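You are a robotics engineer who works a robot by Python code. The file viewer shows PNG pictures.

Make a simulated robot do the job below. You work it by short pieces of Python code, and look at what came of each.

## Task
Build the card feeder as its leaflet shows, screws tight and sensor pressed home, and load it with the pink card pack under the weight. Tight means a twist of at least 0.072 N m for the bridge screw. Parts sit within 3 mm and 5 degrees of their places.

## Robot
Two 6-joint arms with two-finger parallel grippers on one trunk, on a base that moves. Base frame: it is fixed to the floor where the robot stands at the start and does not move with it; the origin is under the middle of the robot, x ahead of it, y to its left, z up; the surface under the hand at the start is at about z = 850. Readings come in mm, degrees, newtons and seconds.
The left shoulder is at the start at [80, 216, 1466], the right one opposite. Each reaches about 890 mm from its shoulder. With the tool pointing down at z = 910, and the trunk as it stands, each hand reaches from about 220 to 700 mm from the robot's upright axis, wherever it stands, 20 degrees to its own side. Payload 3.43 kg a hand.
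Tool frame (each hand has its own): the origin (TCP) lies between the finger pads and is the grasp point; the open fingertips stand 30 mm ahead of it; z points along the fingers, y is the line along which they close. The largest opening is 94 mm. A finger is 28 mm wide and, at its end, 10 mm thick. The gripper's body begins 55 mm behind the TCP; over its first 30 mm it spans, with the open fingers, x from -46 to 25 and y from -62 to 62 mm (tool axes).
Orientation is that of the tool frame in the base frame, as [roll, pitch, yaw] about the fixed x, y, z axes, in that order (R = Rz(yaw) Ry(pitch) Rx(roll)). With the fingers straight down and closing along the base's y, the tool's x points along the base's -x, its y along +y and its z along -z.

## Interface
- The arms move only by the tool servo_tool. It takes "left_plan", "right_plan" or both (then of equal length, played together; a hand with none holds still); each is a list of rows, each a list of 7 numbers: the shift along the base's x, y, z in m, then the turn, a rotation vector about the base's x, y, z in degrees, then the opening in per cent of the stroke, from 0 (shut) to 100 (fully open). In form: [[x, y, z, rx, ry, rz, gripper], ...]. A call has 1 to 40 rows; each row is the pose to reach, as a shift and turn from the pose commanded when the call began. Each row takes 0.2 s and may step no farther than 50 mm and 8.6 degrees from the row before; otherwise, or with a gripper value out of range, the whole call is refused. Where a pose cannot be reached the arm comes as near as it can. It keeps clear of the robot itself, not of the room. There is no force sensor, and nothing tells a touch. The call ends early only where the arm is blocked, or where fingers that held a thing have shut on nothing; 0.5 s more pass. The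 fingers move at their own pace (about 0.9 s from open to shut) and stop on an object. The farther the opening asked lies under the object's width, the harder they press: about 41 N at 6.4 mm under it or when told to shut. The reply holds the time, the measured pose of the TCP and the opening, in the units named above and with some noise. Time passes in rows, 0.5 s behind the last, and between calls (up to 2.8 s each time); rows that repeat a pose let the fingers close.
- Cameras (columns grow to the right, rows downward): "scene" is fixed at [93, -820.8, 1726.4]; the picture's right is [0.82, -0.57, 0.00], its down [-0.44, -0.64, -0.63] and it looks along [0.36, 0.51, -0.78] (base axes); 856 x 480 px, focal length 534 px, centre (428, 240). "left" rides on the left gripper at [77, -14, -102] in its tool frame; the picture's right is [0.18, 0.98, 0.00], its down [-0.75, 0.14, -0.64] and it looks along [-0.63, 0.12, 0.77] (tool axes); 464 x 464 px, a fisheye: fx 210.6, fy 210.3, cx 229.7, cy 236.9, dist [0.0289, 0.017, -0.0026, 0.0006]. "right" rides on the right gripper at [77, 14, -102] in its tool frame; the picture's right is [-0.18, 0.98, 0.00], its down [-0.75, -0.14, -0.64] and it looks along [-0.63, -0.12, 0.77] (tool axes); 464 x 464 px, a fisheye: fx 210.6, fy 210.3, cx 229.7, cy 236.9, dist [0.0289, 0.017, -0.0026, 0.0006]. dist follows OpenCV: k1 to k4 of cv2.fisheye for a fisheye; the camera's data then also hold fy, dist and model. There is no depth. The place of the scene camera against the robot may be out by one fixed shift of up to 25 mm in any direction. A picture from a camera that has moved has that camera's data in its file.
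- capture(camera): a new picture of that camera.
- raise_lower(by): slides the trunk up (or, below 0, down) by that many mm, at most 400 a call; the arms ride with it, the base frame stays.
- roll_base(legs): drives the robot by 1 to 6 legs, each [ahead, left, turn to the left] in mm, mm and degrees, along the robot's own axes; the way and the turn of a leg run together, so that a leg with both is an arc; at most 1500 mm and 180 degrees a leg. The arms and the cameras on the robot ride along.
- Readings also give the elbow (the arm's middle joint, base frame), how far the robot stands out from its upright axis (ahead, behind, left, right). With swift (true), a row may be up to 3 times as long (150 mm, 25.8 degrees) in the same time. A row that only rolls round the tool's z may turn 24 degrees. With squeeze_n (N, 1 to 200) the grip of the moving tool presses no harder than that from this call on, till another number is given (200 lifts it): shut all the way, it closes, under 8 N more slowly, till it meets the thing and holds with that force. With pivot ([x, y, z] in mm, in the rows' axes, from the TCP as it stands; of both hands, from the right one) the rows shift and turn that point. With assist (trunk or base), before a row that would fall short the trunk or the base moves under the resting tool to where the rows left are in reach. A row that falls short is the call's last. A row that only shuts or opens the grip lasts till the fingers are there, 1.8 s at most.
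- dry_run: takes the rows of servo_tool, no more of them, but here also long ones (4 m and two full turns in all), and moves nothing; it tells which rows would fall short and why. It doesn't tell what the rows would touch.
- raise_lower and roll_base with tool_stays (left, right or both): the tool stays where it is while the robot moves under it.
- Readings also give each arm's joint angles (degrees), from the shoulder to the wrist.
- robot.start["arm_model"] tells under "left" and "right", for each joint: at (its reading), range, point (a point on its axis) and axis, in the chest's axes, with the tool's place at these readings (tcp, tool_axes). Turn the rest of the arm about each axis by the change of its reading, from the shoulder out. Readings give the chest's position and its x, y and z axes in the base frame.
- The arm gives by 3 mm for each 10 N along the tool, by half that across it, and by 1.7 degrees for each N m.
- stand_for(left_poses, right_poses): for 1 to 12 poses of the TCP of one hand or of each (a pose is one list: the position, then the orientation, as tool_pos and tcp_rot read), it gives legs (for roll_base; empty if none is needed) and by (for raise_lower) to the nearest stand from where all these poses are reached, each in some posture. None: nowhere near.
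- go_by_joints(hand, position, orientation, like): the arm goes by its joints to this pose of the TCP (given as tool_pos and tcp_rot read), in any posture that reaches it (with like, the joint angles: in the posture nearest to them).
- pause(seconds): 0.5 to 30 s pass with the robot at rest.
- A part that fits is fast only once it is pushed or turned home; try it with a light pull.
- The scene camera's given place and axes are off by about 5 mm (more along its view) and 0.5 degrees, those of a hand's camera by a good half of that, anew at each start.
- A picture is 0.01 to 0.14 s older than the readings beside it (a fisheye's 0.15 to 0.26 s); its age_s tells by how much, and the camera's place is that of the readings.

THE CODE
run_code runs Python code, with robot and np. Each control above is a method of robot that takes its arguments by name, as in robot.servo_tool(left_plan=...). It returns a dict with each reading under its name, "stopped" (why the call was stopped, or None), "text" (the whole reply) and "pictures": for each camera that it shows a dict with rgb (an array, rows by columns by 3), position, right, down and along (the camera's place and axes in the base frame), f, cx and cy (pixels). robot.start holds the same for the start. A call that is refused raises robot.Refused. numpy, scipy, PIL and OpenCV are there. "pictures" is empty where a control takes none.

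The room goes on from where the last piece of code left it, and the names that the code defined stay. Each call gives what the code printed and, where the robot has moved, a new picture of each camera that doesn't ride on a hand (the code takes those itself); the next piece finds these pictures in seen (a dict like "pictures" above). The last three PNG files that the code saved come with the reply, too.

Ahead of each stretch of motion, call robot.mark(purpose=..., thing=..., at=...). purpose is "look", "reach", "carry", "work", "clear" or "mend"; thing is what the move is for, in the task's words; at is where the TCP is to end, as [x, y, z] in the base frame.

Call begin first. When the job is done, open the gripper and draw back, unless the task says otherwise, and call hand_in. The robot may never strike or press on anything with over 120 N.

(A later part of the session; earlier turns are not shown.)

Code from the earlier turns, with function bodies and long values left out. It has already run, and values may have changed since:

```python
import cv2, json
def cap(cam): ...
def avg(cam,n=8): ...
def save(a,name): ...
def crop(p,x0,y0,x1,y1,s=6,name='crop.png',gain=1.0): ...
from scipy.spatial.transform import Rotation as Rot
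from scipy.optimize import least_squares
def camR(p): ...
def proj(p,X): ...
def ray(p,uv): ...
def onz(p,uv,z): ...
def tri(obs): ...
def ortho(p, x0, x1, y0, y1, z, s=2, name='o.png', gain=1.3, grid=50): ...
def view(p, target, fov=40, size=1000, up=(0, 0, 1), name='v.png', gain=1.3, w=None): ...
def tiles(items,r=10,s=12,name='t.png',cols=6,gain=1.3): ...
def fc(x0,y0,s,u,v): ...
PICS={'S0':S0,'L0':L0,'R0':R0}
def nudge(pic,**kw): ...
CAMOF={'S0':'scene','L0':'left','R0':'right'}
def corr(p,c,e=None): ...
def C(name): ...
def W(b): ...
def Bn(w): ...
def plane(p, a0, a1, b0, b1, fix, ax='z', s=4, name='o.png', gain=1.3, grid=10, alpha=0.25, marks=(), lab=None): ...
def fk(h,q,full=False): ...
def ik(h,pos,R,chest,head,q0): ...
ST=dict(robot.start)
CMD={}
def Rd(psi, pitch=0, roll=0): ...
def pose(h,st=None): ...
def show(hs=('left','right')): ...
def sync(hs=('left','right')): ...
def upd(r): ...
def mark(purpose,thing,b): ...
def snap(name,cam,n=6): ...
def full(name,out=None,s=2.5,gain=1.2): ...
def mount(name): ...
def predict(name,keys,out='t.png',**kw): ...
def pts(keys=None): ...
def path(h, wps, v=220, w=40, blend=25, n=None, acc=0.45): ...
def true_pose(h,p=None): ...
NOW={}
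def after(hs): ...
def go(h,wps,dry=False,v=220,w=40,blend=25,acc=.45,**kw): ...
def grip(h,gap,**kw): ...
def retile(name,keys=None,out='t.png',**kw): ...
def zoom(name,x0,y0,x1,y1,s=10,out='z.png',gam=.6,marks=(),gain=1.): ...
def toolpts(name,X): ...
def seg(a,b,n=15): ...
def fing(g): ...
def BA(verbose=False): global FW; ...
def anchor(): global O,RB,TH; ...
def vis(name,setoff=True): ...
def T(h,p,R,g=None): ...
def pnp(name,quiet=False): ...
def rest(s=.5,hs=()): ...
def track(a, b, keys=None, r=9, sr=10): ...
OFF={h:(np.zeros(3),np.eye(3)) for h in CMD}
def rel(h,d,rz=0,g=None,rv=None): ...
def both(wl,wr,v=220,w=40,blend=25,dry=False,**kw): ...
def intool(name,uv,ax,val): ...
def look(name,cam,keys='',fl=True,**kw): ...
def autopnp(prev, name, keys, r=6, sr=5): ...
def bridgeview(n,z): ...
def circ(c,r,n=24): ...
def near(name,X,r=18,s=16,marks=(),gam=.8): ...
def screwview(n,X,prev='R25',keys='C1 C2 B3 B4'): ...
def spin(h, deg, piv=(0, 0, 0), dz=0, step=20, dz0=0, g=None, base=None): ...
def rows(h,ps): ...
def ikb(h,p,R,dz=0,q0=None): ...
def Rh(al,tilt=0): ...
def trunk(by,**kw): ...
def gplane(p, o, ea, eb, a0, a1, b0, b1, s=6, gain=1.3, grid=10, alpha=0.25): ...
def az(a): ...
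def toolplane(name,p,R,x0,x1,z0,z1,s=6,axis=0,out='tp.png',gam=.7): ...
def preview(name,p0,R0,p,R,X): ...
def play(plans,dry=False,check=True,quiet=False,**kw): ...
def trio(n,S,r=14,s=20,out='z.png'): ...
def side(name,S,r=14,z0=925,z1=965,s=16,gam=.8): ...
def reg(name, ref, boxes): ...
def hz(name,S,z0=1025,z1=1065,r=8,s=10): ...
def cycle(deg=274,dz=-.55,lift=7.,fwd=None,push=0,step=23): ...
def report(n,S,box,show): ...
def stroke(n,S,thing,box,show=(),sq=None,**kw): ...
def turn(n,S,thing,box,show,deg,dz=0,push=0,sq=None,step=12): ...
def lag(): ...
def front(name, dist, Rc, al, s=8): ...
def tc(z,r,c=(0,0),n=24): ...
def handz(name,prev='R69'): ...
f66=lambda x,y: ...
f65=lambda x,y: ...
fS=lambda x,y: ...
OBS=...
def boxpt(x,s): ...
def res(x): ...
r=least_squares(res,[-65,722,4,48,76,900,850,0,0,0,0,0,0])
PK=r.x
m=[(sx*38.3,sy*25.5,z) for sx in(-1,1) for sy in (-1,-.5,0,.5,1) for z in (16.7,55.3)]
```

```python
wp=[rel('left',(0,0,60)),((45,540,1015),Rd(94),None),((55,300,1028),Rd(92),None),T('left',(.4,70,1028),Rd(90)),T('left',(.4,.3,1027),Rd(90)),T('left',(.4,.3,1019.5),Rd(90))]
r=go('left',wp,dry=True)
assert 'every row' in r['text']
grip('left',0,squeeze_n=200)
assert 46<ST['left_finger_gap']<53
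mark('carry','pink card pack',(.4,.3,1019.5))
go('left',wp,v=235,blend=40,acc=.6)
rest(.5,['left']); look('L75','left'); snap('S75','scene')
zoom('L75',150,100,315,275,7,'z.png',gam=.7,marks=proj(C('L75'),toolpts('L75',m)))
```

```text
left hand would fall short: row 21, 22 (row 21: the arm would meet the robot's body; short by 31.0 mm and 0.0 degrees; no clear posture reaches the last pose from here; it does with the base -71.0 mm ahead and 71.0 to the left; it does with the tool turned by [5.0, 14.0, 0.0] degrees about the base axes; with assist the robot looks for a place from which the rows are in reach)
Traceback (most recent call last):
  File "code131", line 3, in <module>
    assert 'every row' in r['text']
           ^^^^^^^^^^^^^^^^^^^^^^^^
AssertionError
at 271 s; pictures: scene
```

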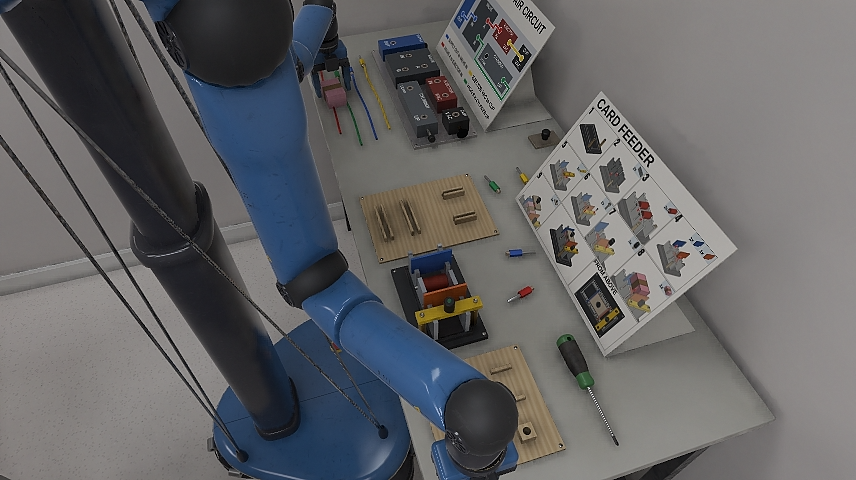

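```python
def ok(h,seq):
    r=robot.dry_run(**{h+'_plan':rows(h,[(np.array(p,float),R_,50) for p,R_ in seq])}); return r['text'][:110]
for pi in (0,-5,-8,-11,-15,-20):
    R_=Rd(90,pi); print(pi,ok('left',[((-66,727,965),R_),((45,540,1010),R_),((55,300,1020),R_),((2,70,1025),R_),((2,1,1025),R_),((2,1,960),R_)]))
for du,dv in ((0,20),(0,35),(0,50),(0,70),(20,0),(35,0),(50,0)):
    R_=Rd(90); print(du,dv,ok('left',[((-66,727,965),R_),((45,540,1010),R_),((55,300,1020),R_),((2+du,70+dv,1028),R_),((2+du,1+dv,1028),R_),((2+du,1+dv,960),R_)]))
```

```text
0 left hand would fall short: row 5, 6 (row 5: the arm would meet the robot's body; short by 30.0 mm and 0.0 deg
-5 left hand would fall short: row 5, 6 (row 5: the arm would meet the robot's body; short by 13.0 mm and 0.0 deg
-8 left hand would fall short: row 6 (row 6: the arm would meet the robot's body; short by 59.0 mm and 0.0 degree
-11 left hand would fall short: row 2 (row 2: joint 5 at its end (1 is at the shoulder); short by 33.0 mm and 0.0 
-15 left hand would fall short: row 2, 3 (row 2: joint 5 at its end (1 is at the shoulder); short by 145.0 mm and 
-20 left hand would fall short: row 2, 3, 4 (row 2: joint 5 at its end (1 is at the shoulder); short by 210.0 mm a
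0 20 left hand would fall short: row 5, 6 (row 5: the arm would meet the robot's body; short by 12.0 mm and 0.0 deg
0 35 every row is in reach
0 50 every row is in reach
0 70 every row is in reach
20 0 left hand would fall short: row 6 (row 6: the arm would meet the robot's body; short by 38.0 mm and 0.0 degree
35 0 every row is in reach
50 0 every row is in reach
at 271 s; pictures: scene
```

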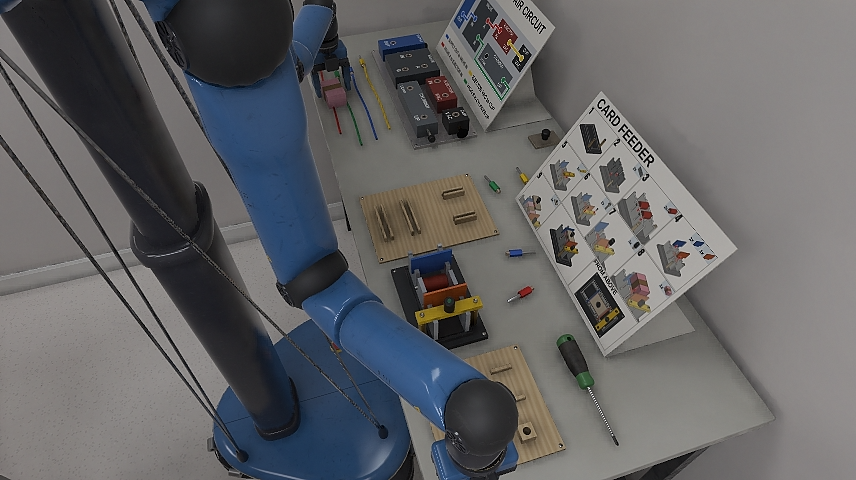

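```python
wp=[rel('left',(0,0,60)),((45,540,1015),Rd(94),None),((50,300,1028),Rd(92),None),T('left',(.4,55.3,1028),Rd(90))]
r=go('left',wp,dry=True)
assert 'every row' in r['text']
grip('left',0,squeeze_n=200)
assert 46<ST['left_finger_gap']<53
mark('carry','pink card pack',(.4,.3,1028))
go('left',wp,v=235,blend=40,acc=.6)
look('L75','left'); snap('S75','scene')
zoom('L75',150,100,315,275,7,'z.png',gam=.7,marks=proj(C('L75'),toolpts('L75',m)))
```

```text
every row is in reach
left cmd [-64.93 728.47 905.4 ] is [-66.1  727.7  904.93] err [-1.17 -0.76 -0.47] [-0.01  0.16  0.05] read [-66.19 729.41 905.66] gap 50.1 q [  65.9    5.2    0.    85.4    0.   -90.6 -150. ]
t 272.0 stopped None chest [200.8, -114.1, 1501.5]
left cmd [   1.8   56.4 1027.9] is [   1.55   57.19 1028.96] err [-0.25  0.79  1.06] [-0.15  0.1   0.12] read [   1.1    57.05 1028.16] gap 50.1 q [ -54.9    7.     0.   105.6    0.2 -112.4  -35.1]
t 276.4 stopped None chest [201.3, -113.6, 1501.3]
at 276 s; pictures: scene, L75.png, z.png
```

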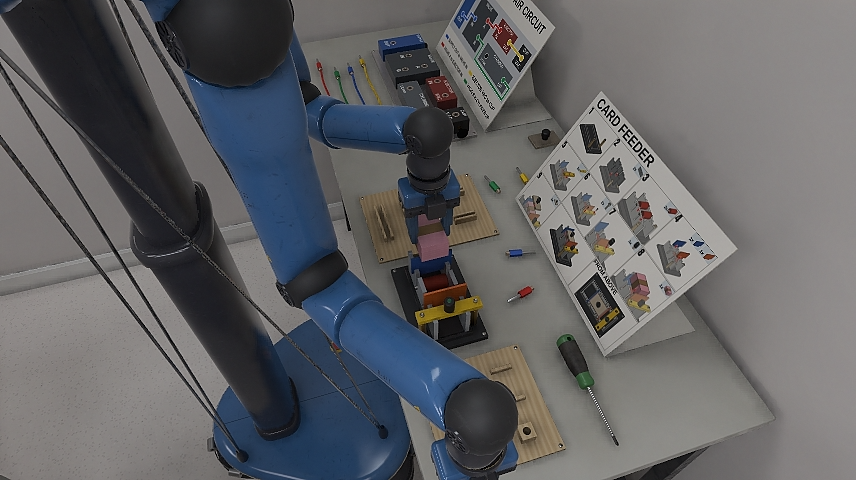

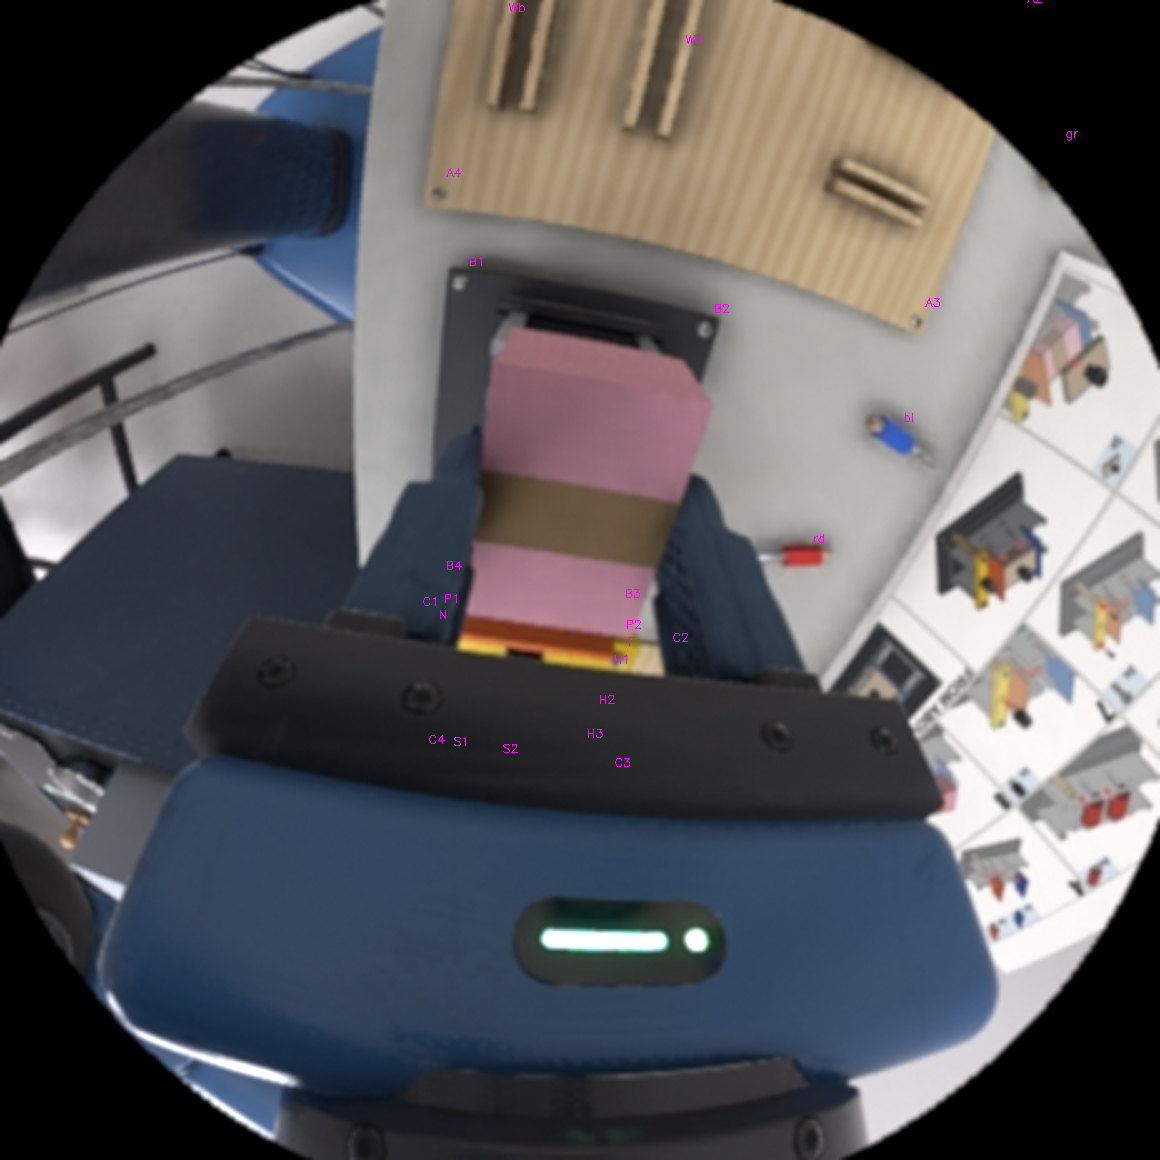

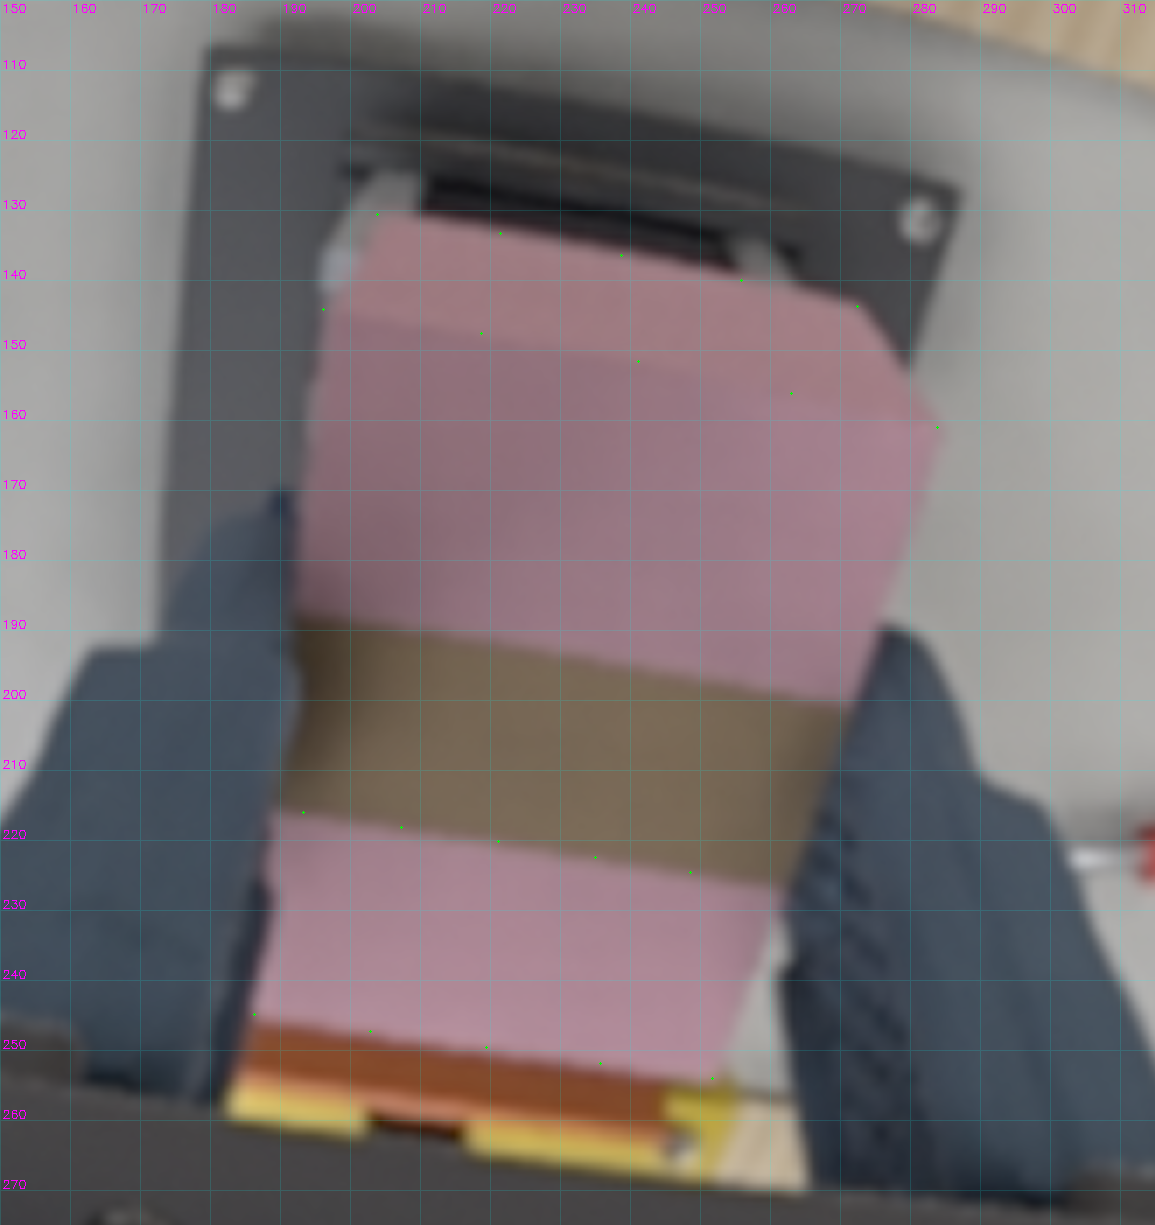

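```python
E0={h:(NOW[h][0].copy(),NOW[h][1].copy()) for h in NOW}
mark('carry','pink card pack',(.4,.3,1018))
r=upd(robot.roll_base(legs=[[0,-56,0]])); print(r['stopped'],r['robot x, y, heading']); after(())
for h in CMD: print(h,NOW[h][0],NOW[h][0]-E0[h][0],np.degrees(Rot.from_matrix(NOW[h][1]@CMD[h][1].T).as_rotvec()),pose(h)[0])
dyaw=np.mean([np.degrees(Rot.from_matrix(NOW[h][1]@E0[h][1].T).as_rotvec())[2] for h in CMD])
for h in CMD: CMD[h]=(np.r_[((NOW[h][0]+pose(h)[0])/2)[:2],CMD[h][0][2]],Rot.from_euler('z',dyaw,degrees=True).as_matrix()@CMD[h][1])
assert r['stopped'] is None
go('left',[((.2,.3,1017.5),Rd(90),None)],v=40)
rest(.5,['left']); look('L76','left'); snap('S76','scene'); predict('L76','A4 A3 B1 B2'.split(),'t.png')
```

```text
None [183.1, -169.6, -17.3]
t 278.0 stopped None chest [183.1, -174.4, 1501.0]
left [   1.87   -3.36 1028.18] [  0.32 -60.55  -0.78] [-0.02  0.14  0.06] [   1.4    -3.46 1028.86]
right [ -72.15 -418.75  995.58] [ -0.71 -60.15  -2.89] [ 0.04  0.02 -0.04] [ -70.54 -418.99  995.86]
left cmd [   0.2    0.3 1017.5] is [  -1.24    4.08 1017.52] err [-1.44  3.78  0.02] [-0.15  0.23  0.04] read [   0.01    4.28 1017.36] gap 50.1 q [ -54.8    5.9    0.   104.8    0.2 -110.7  -35.2]
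t 279.1 stopped None chest [184.6, -167.4, 1501.4]
left cmd [   0.2    0.3 1017.5] is [  -1.14    4.12 1017.72] err [-1.34  3.82  0.22] [-0.15  0.23  0.04] read [   0.01    4.28 1017.46] gap 50.1 q [ -54.8    6.     0.   104.8    0.2 -110.7  -35.2]
t 279.6 stopped None chest [184.6, -167.3, 1501.4]
at 280 s; pictures: scene, L76.png, t.png
```

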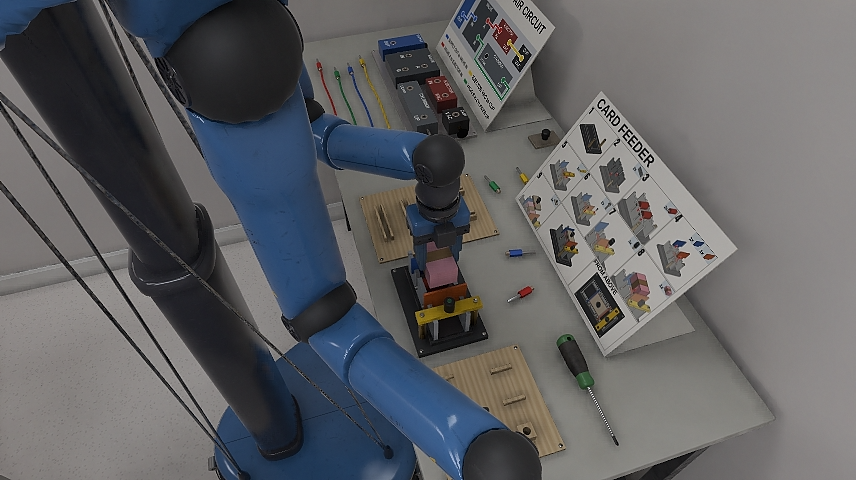

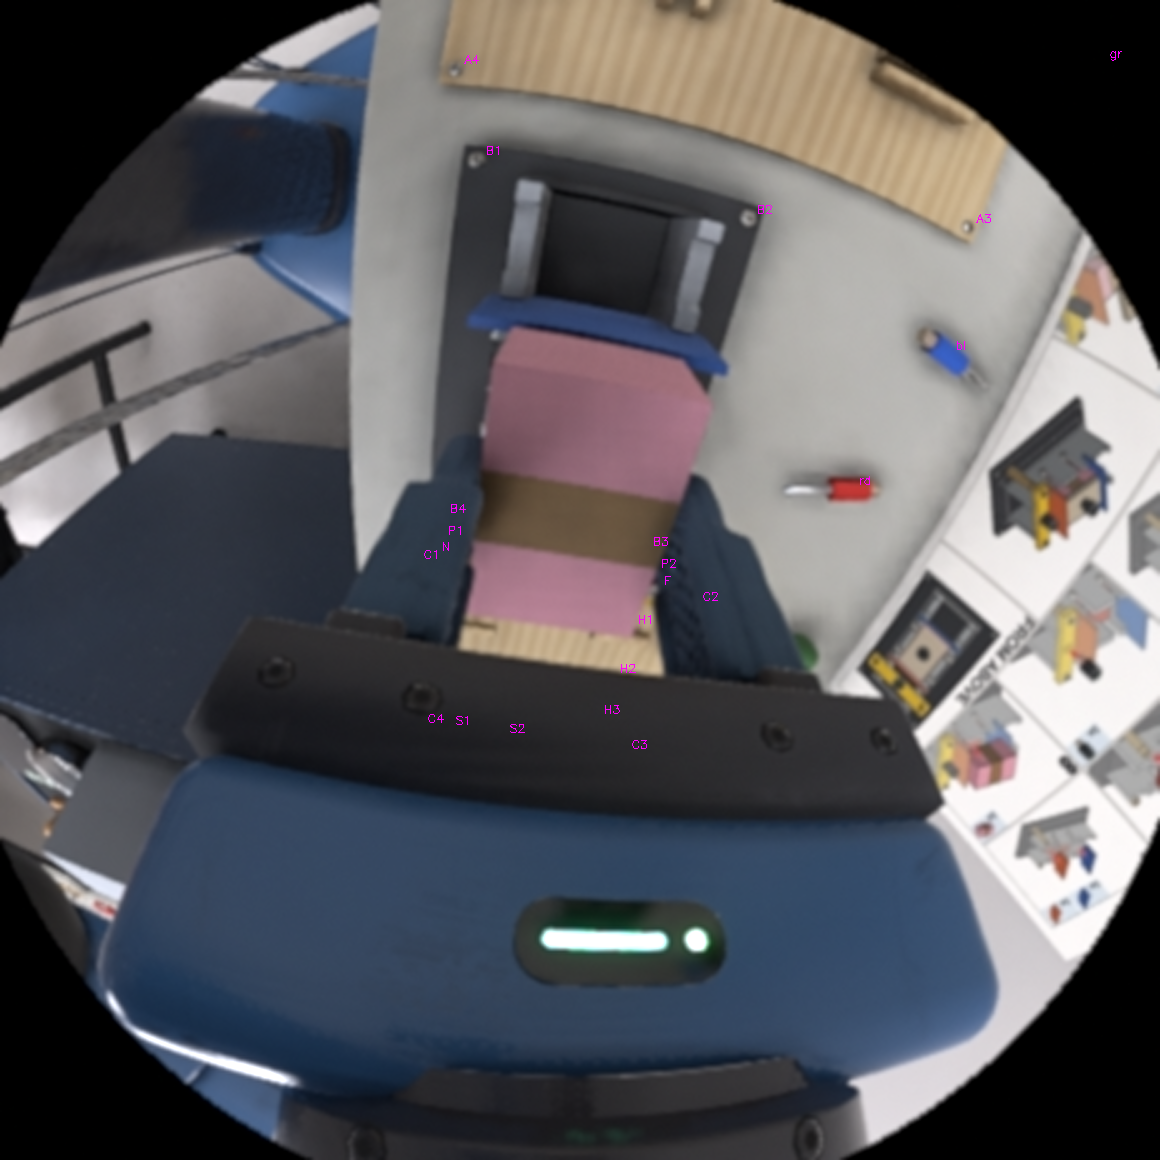

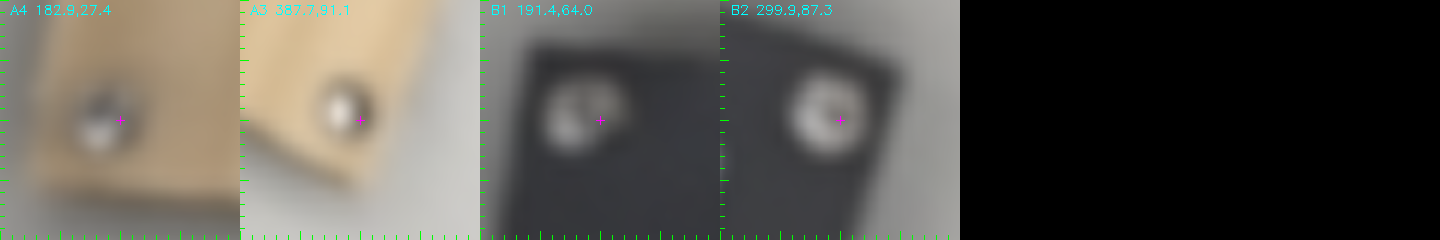

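```python
nudge('L76',A4=(-1.0,.2),A3=(-1.2,-.8),B1=(-1.4,-.6),B2=(-1.0,-.6)); pnp('L76'); p,R_=vis('L76')
# edges of the pack in the tool frame, from sub-pixel colour edges
def edge(name,A,B,nrm,ch,half=3,n=15,toolf=True):
    out=[]; ts=np.arange(-half,half,.05)
    for f in np.linspace(0,1,n):
        P=np.array(A)*(1-f)+np.array(B)*f+ts[:,None]*np.array(nrm)
        uv=proj(corr(PICS[name],CAMOF[name]),toolpts(name,P)) if toolf else proj(C(name),W(P))
        uv=uv.astype(np.float32); a=cv2.remap(PICS[name]['rgb'].astype(np.float32),uv[None,:,0],uv[None,:,1],cv2.INTER_CUBIC)[0]
        d=a[-10:].mean(0)-a[:10].mean(0); s=(a-a[:10].mean(0))@d/(d@d); out.append(half-s.sum()*.05)
    return np.round(out,1)
print('top -x',edge('L76',(-38.3,-20,16.7),(-38.3,20,16.7),(1,0,0),0,n=7))
print('top +x',edge('L76',(38.3,-20,16.7),(38.3,20,16.7),(1,0,0),0,2,n=7))
print('bot +x',edge('L76',(38.3,-20,55.3),(38.3,20,55.3),(1,0,0),0,1.8,n=7),edge('L75',(38.3,-16,55.3),(38.3,8,55.3),(1,0,0),0,2,n=4))
print('top -y',edge('L76',(18,-25.5,16.7),(35,-25.5,16.7),(0,1,0),0,2,n=5))
print('top +y',edge('L76',(15,25.5,16.7),(35,25.5,16.7),(0,1,0),0,2,n=5))
print('band',edge('L76',(11,-18,16.7),(11,18,16.7),(1,0,0),0,n=5),edge('L76',(-11,-18,16.7),(-11,18,16.7),(1,0,0),0,n=5))
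save(np.hstack([plane(C('L76'),-50,50,25,100,z,s=10,name=None,gain=-.7,grid=5) for z in (959.5,928.5)]),'o.png')
mm=np.array([(sx*38.3,sy*25.3+.2,z) for sx in(-1,1) for sy in (-1,-.5,0,.5,1) for z in (16.7,55.3)])@R_.T+p
near('S76',(0,-20,965),28,18,marks=np.r_[mm,[(u,v,959.5) for u in (-38.5,-30,30,41.3) for v in (-38.7,-42.7)]])
```

```text
A4(-0.2,-0.5) A3(0.3,0.1) B1(0.2,0.3) B2(-0.1,0.0)
L76 seen tcp [  -0.15    3.87 1017.99] psi 90.02 lean [-0.12 -0.16] tip [ -0.21   3.78 987.99] | vs reading [ 0.99 -0.25  0.27] [-0.01 -0.12 -0.02]
top -x [-1.6 -0.2 -0.3 -0.3 -0.4  0.6 -0.5]
top +x [-0.1 -0.2  0.1  0.2 -0.7  0.3 -0.3]
bot +x [0.3 0.3 0.3 0.3 0.2 0.3 0.3] [0.4 0.4 0.4 0.4]
top -y [ 0.4 -1.4  0.   0.2  0.4]
top +y [0.7 0.5 0.5 0.5 0.5]
band [-0.2 -0.4 -0.3 -0.4 -0.3] [-0.4 -0.2 -0.3 -0.4 -0.3]
at 280 s; pictures: o.png
```

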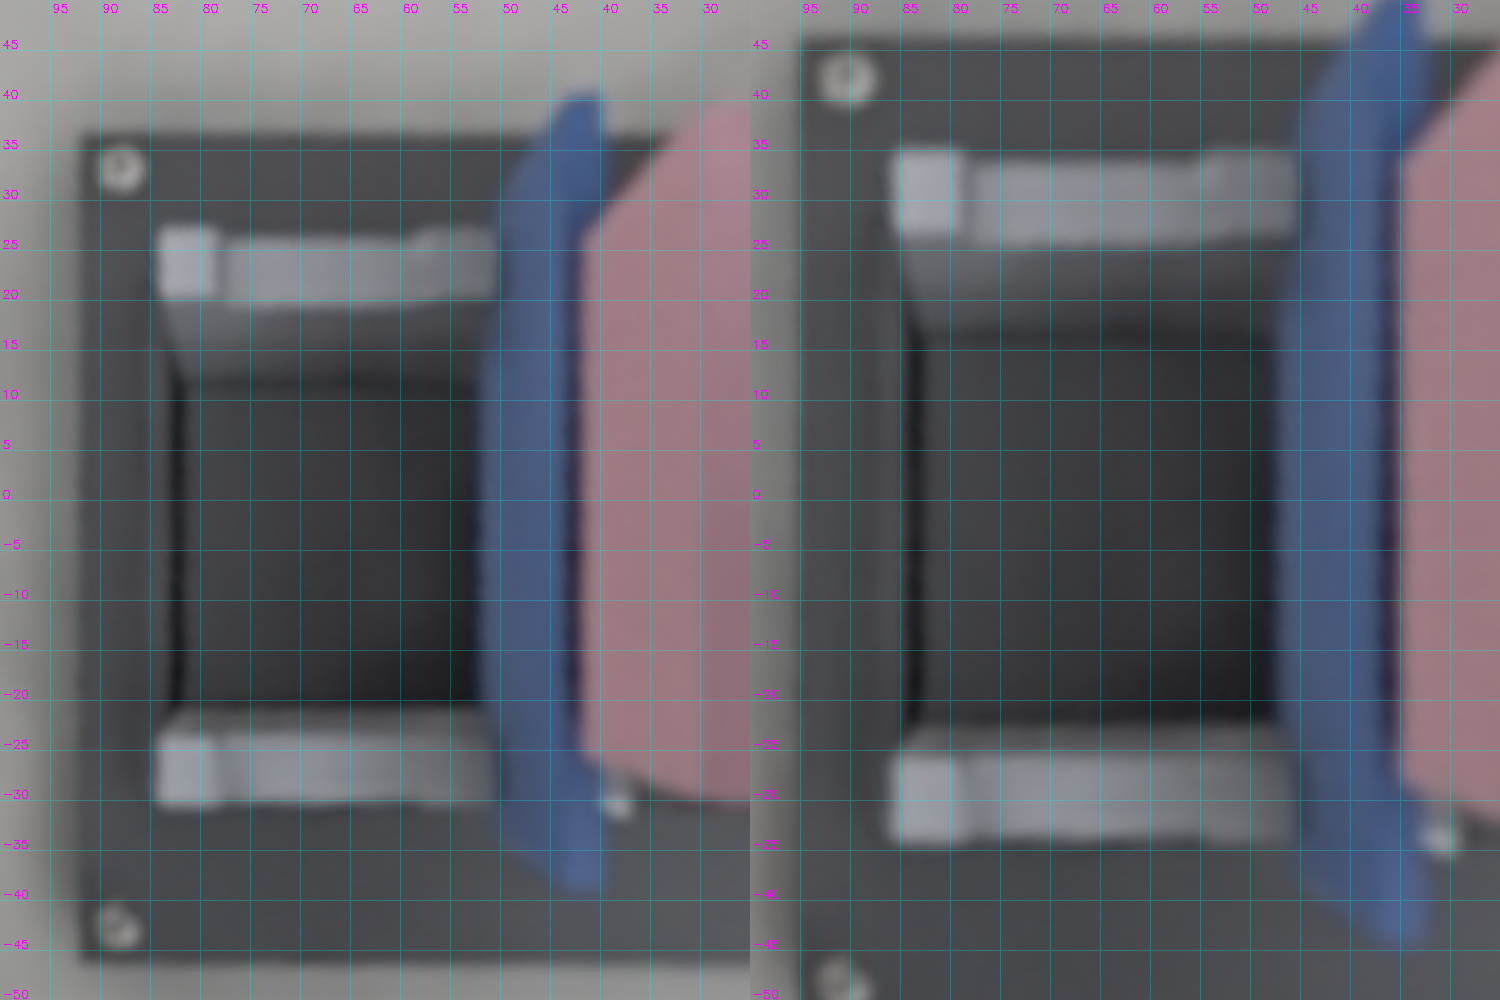

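```python
mark('carry','pink card pack',(.4,.3,961))
p0,R0=CMD['left']; D=np.array([.25,-3.8,0])
play({'left':[(p0+D*.7+[0,0,-.3],R0,0),(p0+D+[0,0,-.9],R0,0),(p0+D+[0,0,-2],R0,0),(p0+D+[0,0,-4],R0,0),(p0+D+[0,0,-6.2],R0,0)]})
rest(.5); look('L77','left',fl=False); snap('S77','scene'); autopnp('L76','L77','A4 A3 B1 B2'); p,R_=vis('L77'); print(p-CMD['left'][0])
print('bot +x',edge('L77',(38.3,-20,55.3),(38.3,20,55.3),(1,0,0),0,1.8,n=7),'band',edge('L77',(11,-18,16.7),(11,18,16.7),(1,0,0),0,n=5),'top -x',edge('L77',(-38.3,-20,16.7),(-38.3,20,16.7),(1,0,0),0,n=7))
save(np.hstack([plane(C('L77'),-50,50,25,100,z,s=10,name=None,gain=-.7,grid=5) for z in (959.5,928.5)]),'o.png')
save(np.hstack([near(k,(0,-20,965),28,16) for k in ('S76','S77')]),'z.png')
```

```text
left cmd [   0.45   -3.5  1011.3 ] is [  -0.31    0.4  1012.52] err [-0.76  3.9   1.22] [-0.07  0.18  0.08] read [   0.13   -0.08 1012.36] gap 50.1 q [ -55.     6.3    0.   103.4    0.2 -109.6  -35. ]
t 280.9 stopped None chest [184.5, -167.9, 1501.3]
t 281.4 stopped None chest [184.5, -167.9, 1501.3]
A4(0.0,-0.3) A3(-0.1,-0.1) B1(0.1,0.1) B2(0.0,0.1)
L77 seen tcp [   0.67    0.31 1012.58] psi 90.07 lean [-0.09 -0.09] tip [  0.62   0.26 982.58] | vs reading [ 0.94 -0.06 -0.06] [-0.01 -0.07 -0.01]
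[0.22 3.81 1.28]
bot +x [0.2 0.2 0.2 0.2 0.2 0.2 0.2] band [-0.2 -0.4 -0.4 -0.4 -0.3] top -x [-0.3 -0.2 -0.4 -0.4 -0.4  0.5 -1.4]
at 281 s; pictures: scene, o.png, z.png
```

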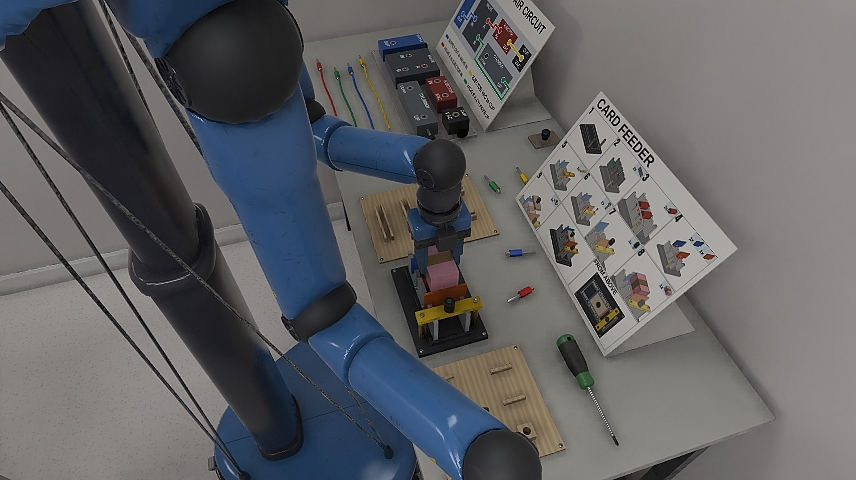

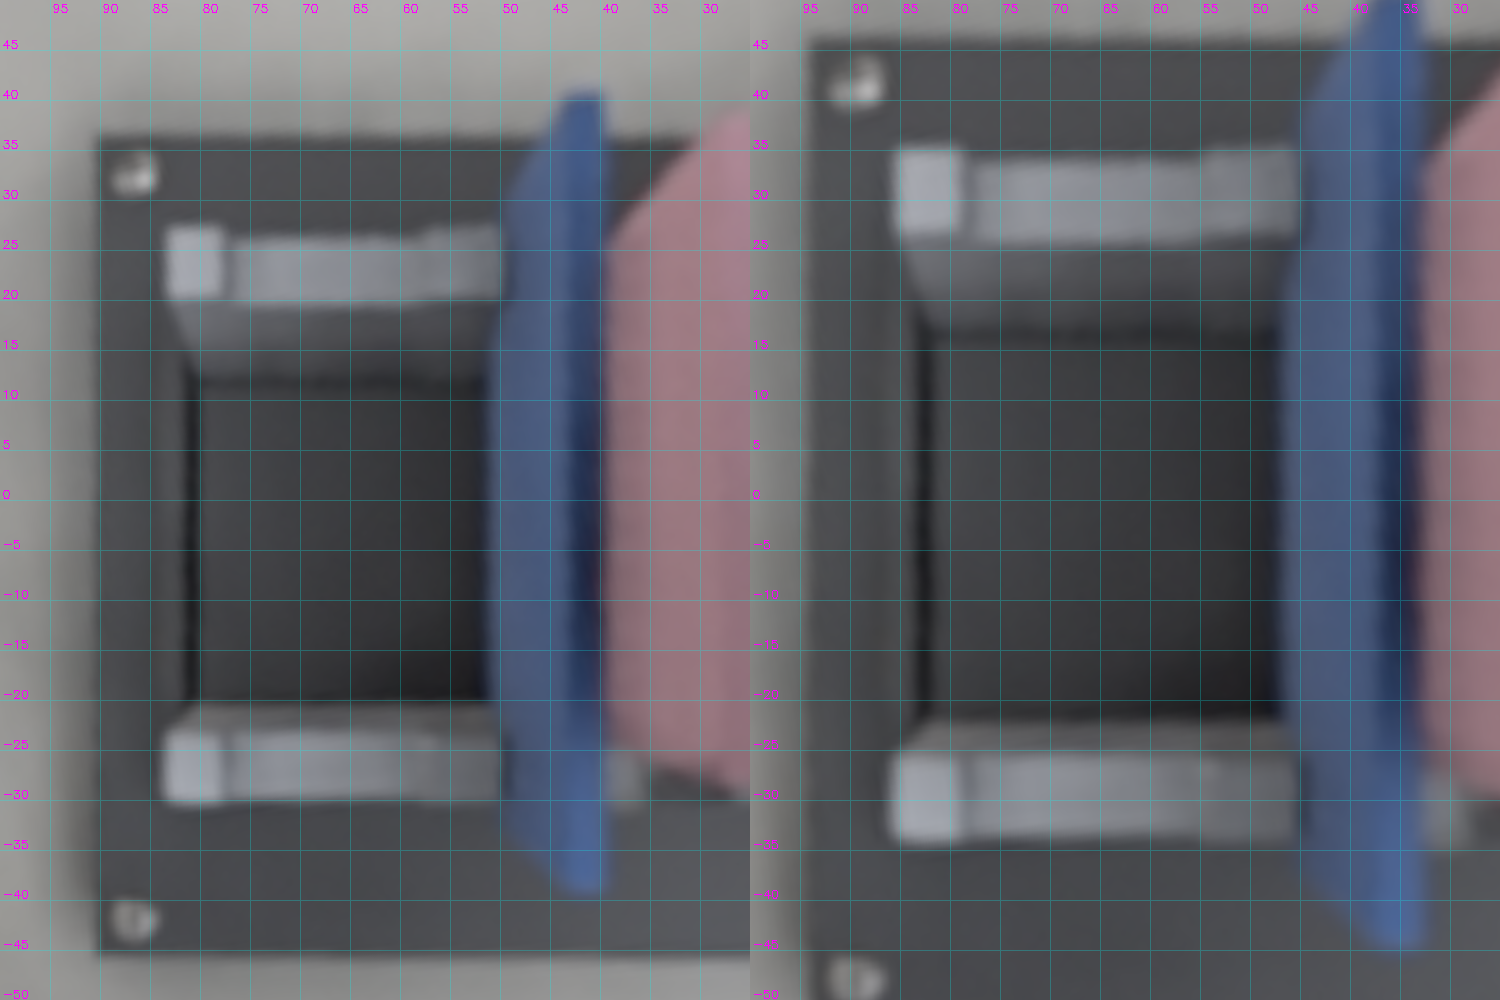

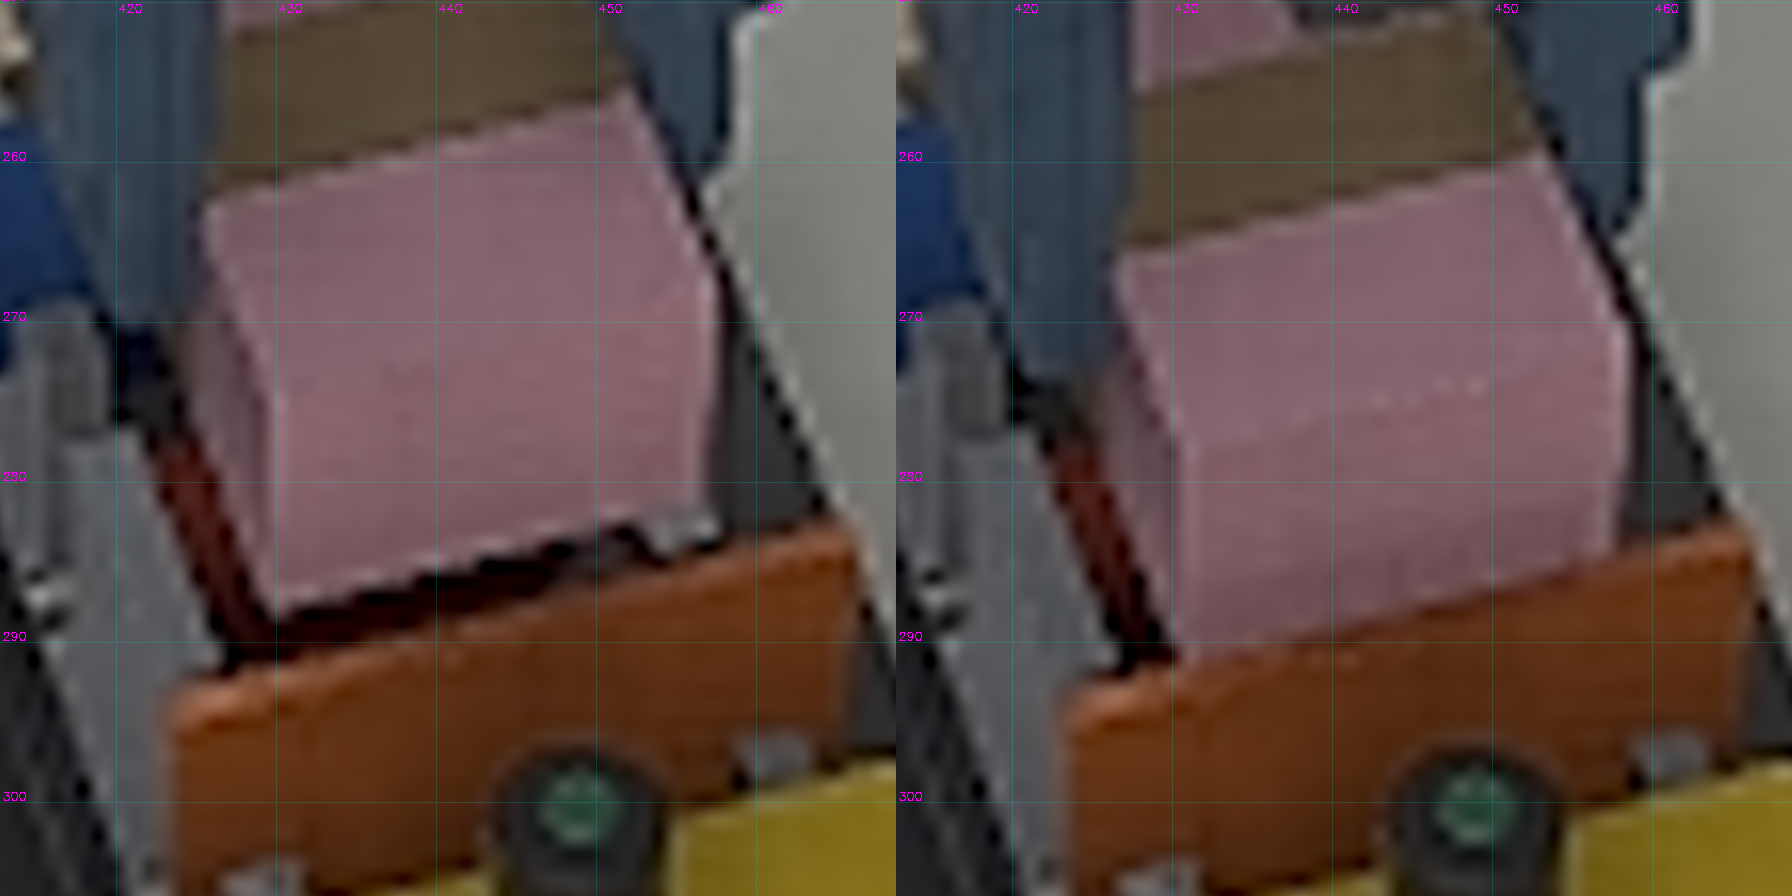

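```python
p0,R0=CMD['left']; D=np.array([-.55,0,0])
play({'left':[(p0+D*min(1,(i+1)/3)+[0,0,z],R0,0) for i,z in enumerate((-2,-5.5,-11,-17,-22.5,-26.5,-29,-31,-33))]})
rest(.5); look('L78','left',fl=False); snap('S78','scene'); autopnp('L77','L78','A4 A3 B1 B2'); p,R_=vis('L78'); print(p-CMD['left'][0])
print('band',edge('L78',(11,-18,16.7),(11,18,16.7),(1,0,0),0,n=5),'top -x',edge('L78',(-38.3,-20,16.7),(-38.3,20,16.7),(1,0,0),0,n=7))
zoom('L78',150,60,325,275,5,'z2.png',gam=.7)
save(np.hstack([near(k,(0,-10,945),36,12) for k in ('S77','S78')]),'z.png')
```

```text
left cmd [ -0.1  -3.5 978.3] is [  0.59  -0.41 979.12] err [0.69 3.09 0.82] [-0.14  0.17  0.1 ] read [  1.23  -0.58 978.96] gap 50.1 q [ -55.1    5.3    0.    98.5    0.2 -103.7  -35. ]
t 283.5 stopped None chest [184.4, -167.9, 1501.3]
t 284.0 stopped None chest [184.4, -167.9, 1501.3]
A4(-0.3,-0.3) A3(0.1,0.0) B1(0.3,-0.0) B2(-0.2,0.1)
L78 seen tcp [  0.23   0.14 979.  ] psi 90.07 lean [-0.21 -0.09] tip [  0.12   0.09 949.01] | vs reading [-0.3   0.33 -0.1 ] [ 0.04  0.03 -0.04]
[0.33 3.64 0.7 ]
band [-0.2 -0.4 -0.4 -0.4 -0.3] top -x [-0.8 -0.5 -1.4 -1.4 -0.4 -0.2 -0.5]
at 284 s; pictures: scene, z2.png, z.png
```

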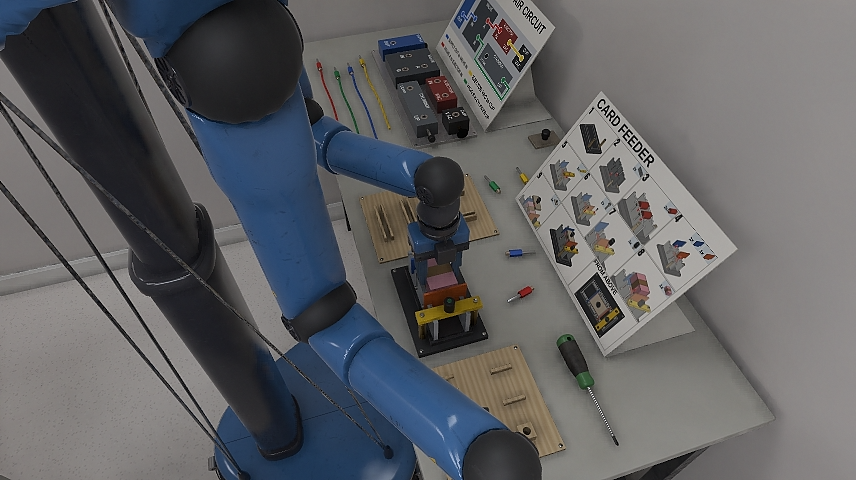

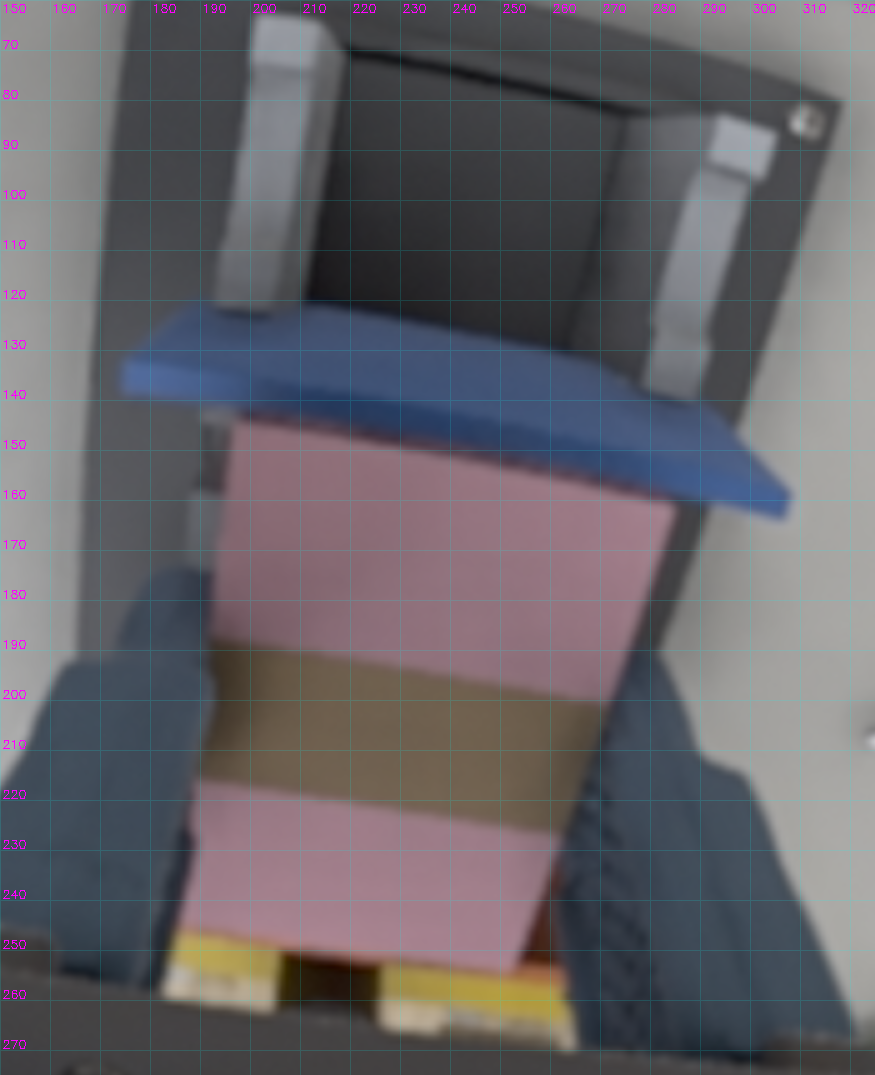

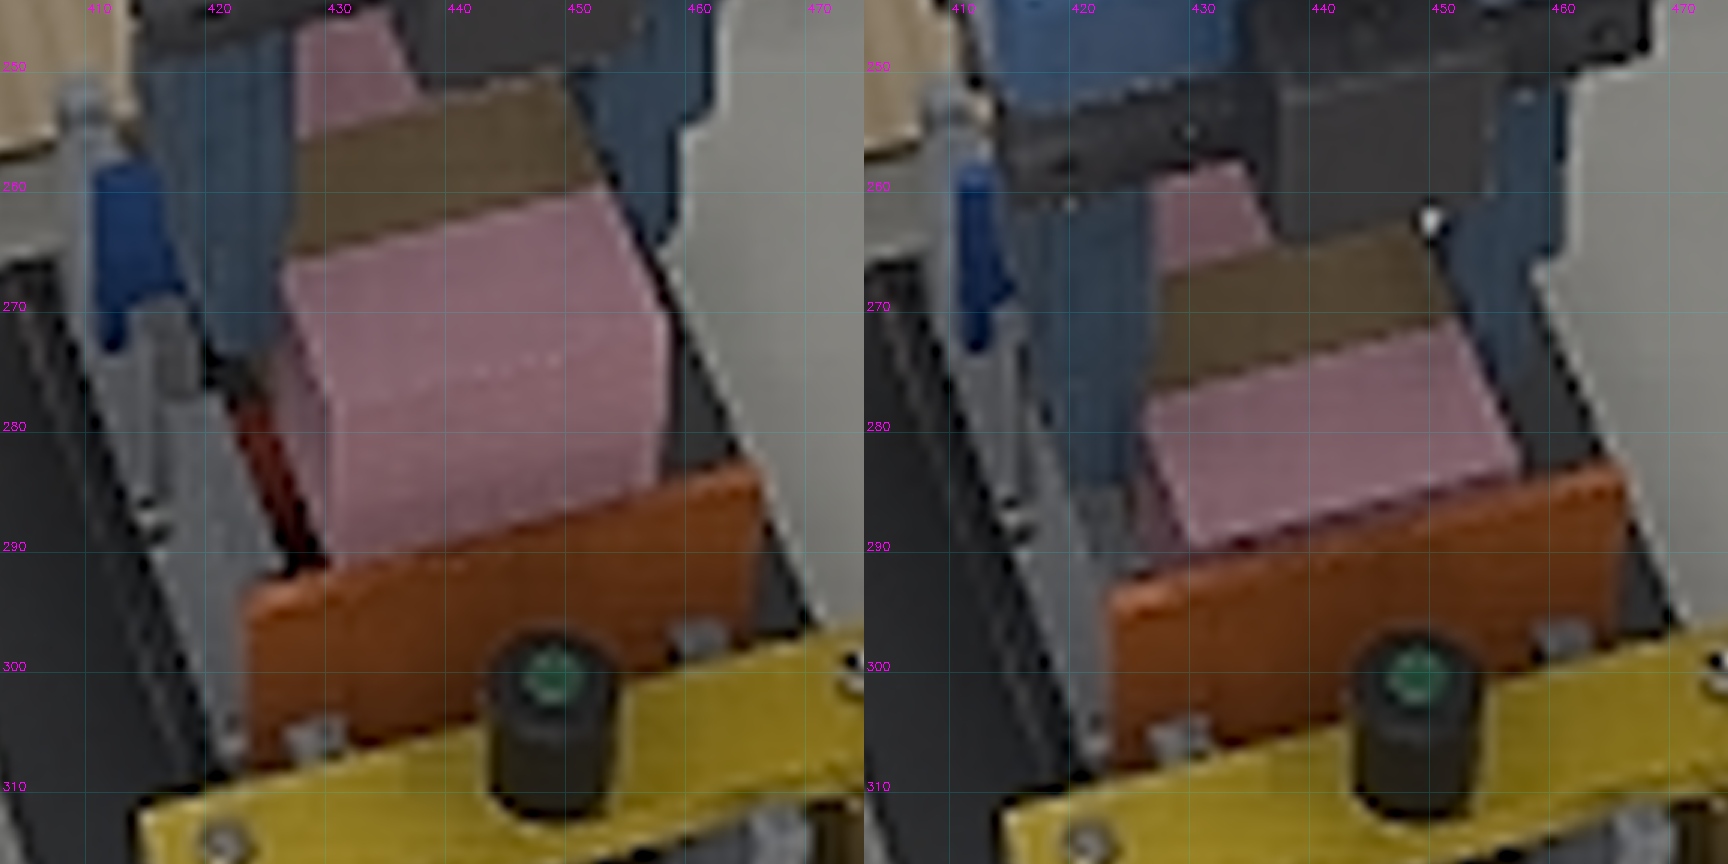

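```python
p0,R0=CMD['left']
play({'left':[(p0+[0,0,z],R0,0) for z in (-3,-8,-13,-16.5,-18.3,-19.2)]})
rest(.5); look('L79','left',fl=False); snap('S79','scene'); autopnp('L78','L79','A4 A3 B1 B2'); p,R_=vis('L79',False); print(p-CMD['left'][0])
print('band',edge('L79',(11,-18,16.7),(11,18,16.7),(1,0,0),0,n=5))
# the weight, from pictures already taken
fS=lambda x,y,c=proj(C('S65'),W((412,385,865))):(c[0]-20+x/15,c[1]-20+y/15)
fR=lambda x,y,c=proj(C('R39'),W((412,385,865))):(c[0]-15+(x-600)/20,c[1]-15+y/20)
fL=lambda x,y,c=proj(C('L38'),W((412,385,865))):(c[0]-20+(x-1200)/15,c[1]-20+y/15)
for uv in ((38,288),(158,466),(420,200)): print('S',Bn(onz(C('S65'),fS(*uv),853)))
for uv in ((1722,295),(1678,510),(1360,280)): print('L',Bn(onz(C('L38'),fL(*uv),853)))
X,e=tri([(C('S65'),fS(308,212)),(C('R39'),fR(853,205)),(C('L38'),fL(1445,362))]); print('knob top',Bn(X),np.round(e,1))
save(np.hstack([near(k,(412,385,865),r_,int(300/r_)) for k,r_ in (('R38',18),('R36',18),('L39',20))]),'z.png')
plane(C('S65'),230,500,180,520,853,s=3.5,name='o.png',gain=-.7,grid=20)
```

```text
left cmd [ -0.1  -3.5 959.1] is [  1.13  -0.4  960.77] err [1.23 3.1  1.67] [-0.09  0.05  0.02] read [  0.68   0.51 960.66] gap 50.1 q [ -55.1    5.     0.    95.6    0.1 -100.5  -34.9]
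t 285.5 stopped None chest [184.3, -167.8, 1501.4]
t 286.0 stopped None chest [184.3, -167.8, 1501.4]
A4(-0.4,-0.2) A3(0.3,-0.1) B1(0.3,-0.2) B2(-0.6,0.2)
L79 seen tcp [ -0.5    0.1  960.52] psi 89.99 lean [-0.14  0.01] tip [ -0.58   0.11 930.52] | vs reading [-1.58  0.57 -0.22] [ 0.07  0.09 -0.02]
[-0.4   3.6   1.42]
band [-0.1 -0.5 -0.3 -0.4 -0.4]
S [378.67 414.07 853.06]
S [378.92 365.51 853.06]
S [451.42 415.87 853.06]
L [377.82 365.34 853.06]
L [375.66 413.81 853.06]
L [450.58 417.81 853.06]
knob top [407.5  383.14 885.4 ] [[-0.5  0.3]
 [ 0.5  0.1]
 [-0.6  0.6]]
Traceback (most recent call last):
  File "code138", line 12, in <module>
    save(np.hstack([near(k,(412,385,865),r_,int(300/r_)) for k,r_ in (('R38',18),('R36',18),('L39',20))]),'z.png')
         ~~~~~~~~~^^^^^^^^^^^^^^^^^^^^^^^^^^^^^^^^^^^^^^^^^^^^^^^^^^^^^^^^^^^^^^^^^^^^^^^^^^^^^^^^^^^^^^^
ValueError: all the input array dimensions except for the concatenation axis must match exactly, but along dimension 0, the array at index 0 has size 576 and the array at index 2 has size 600
at 286 s; pictures: scene
```

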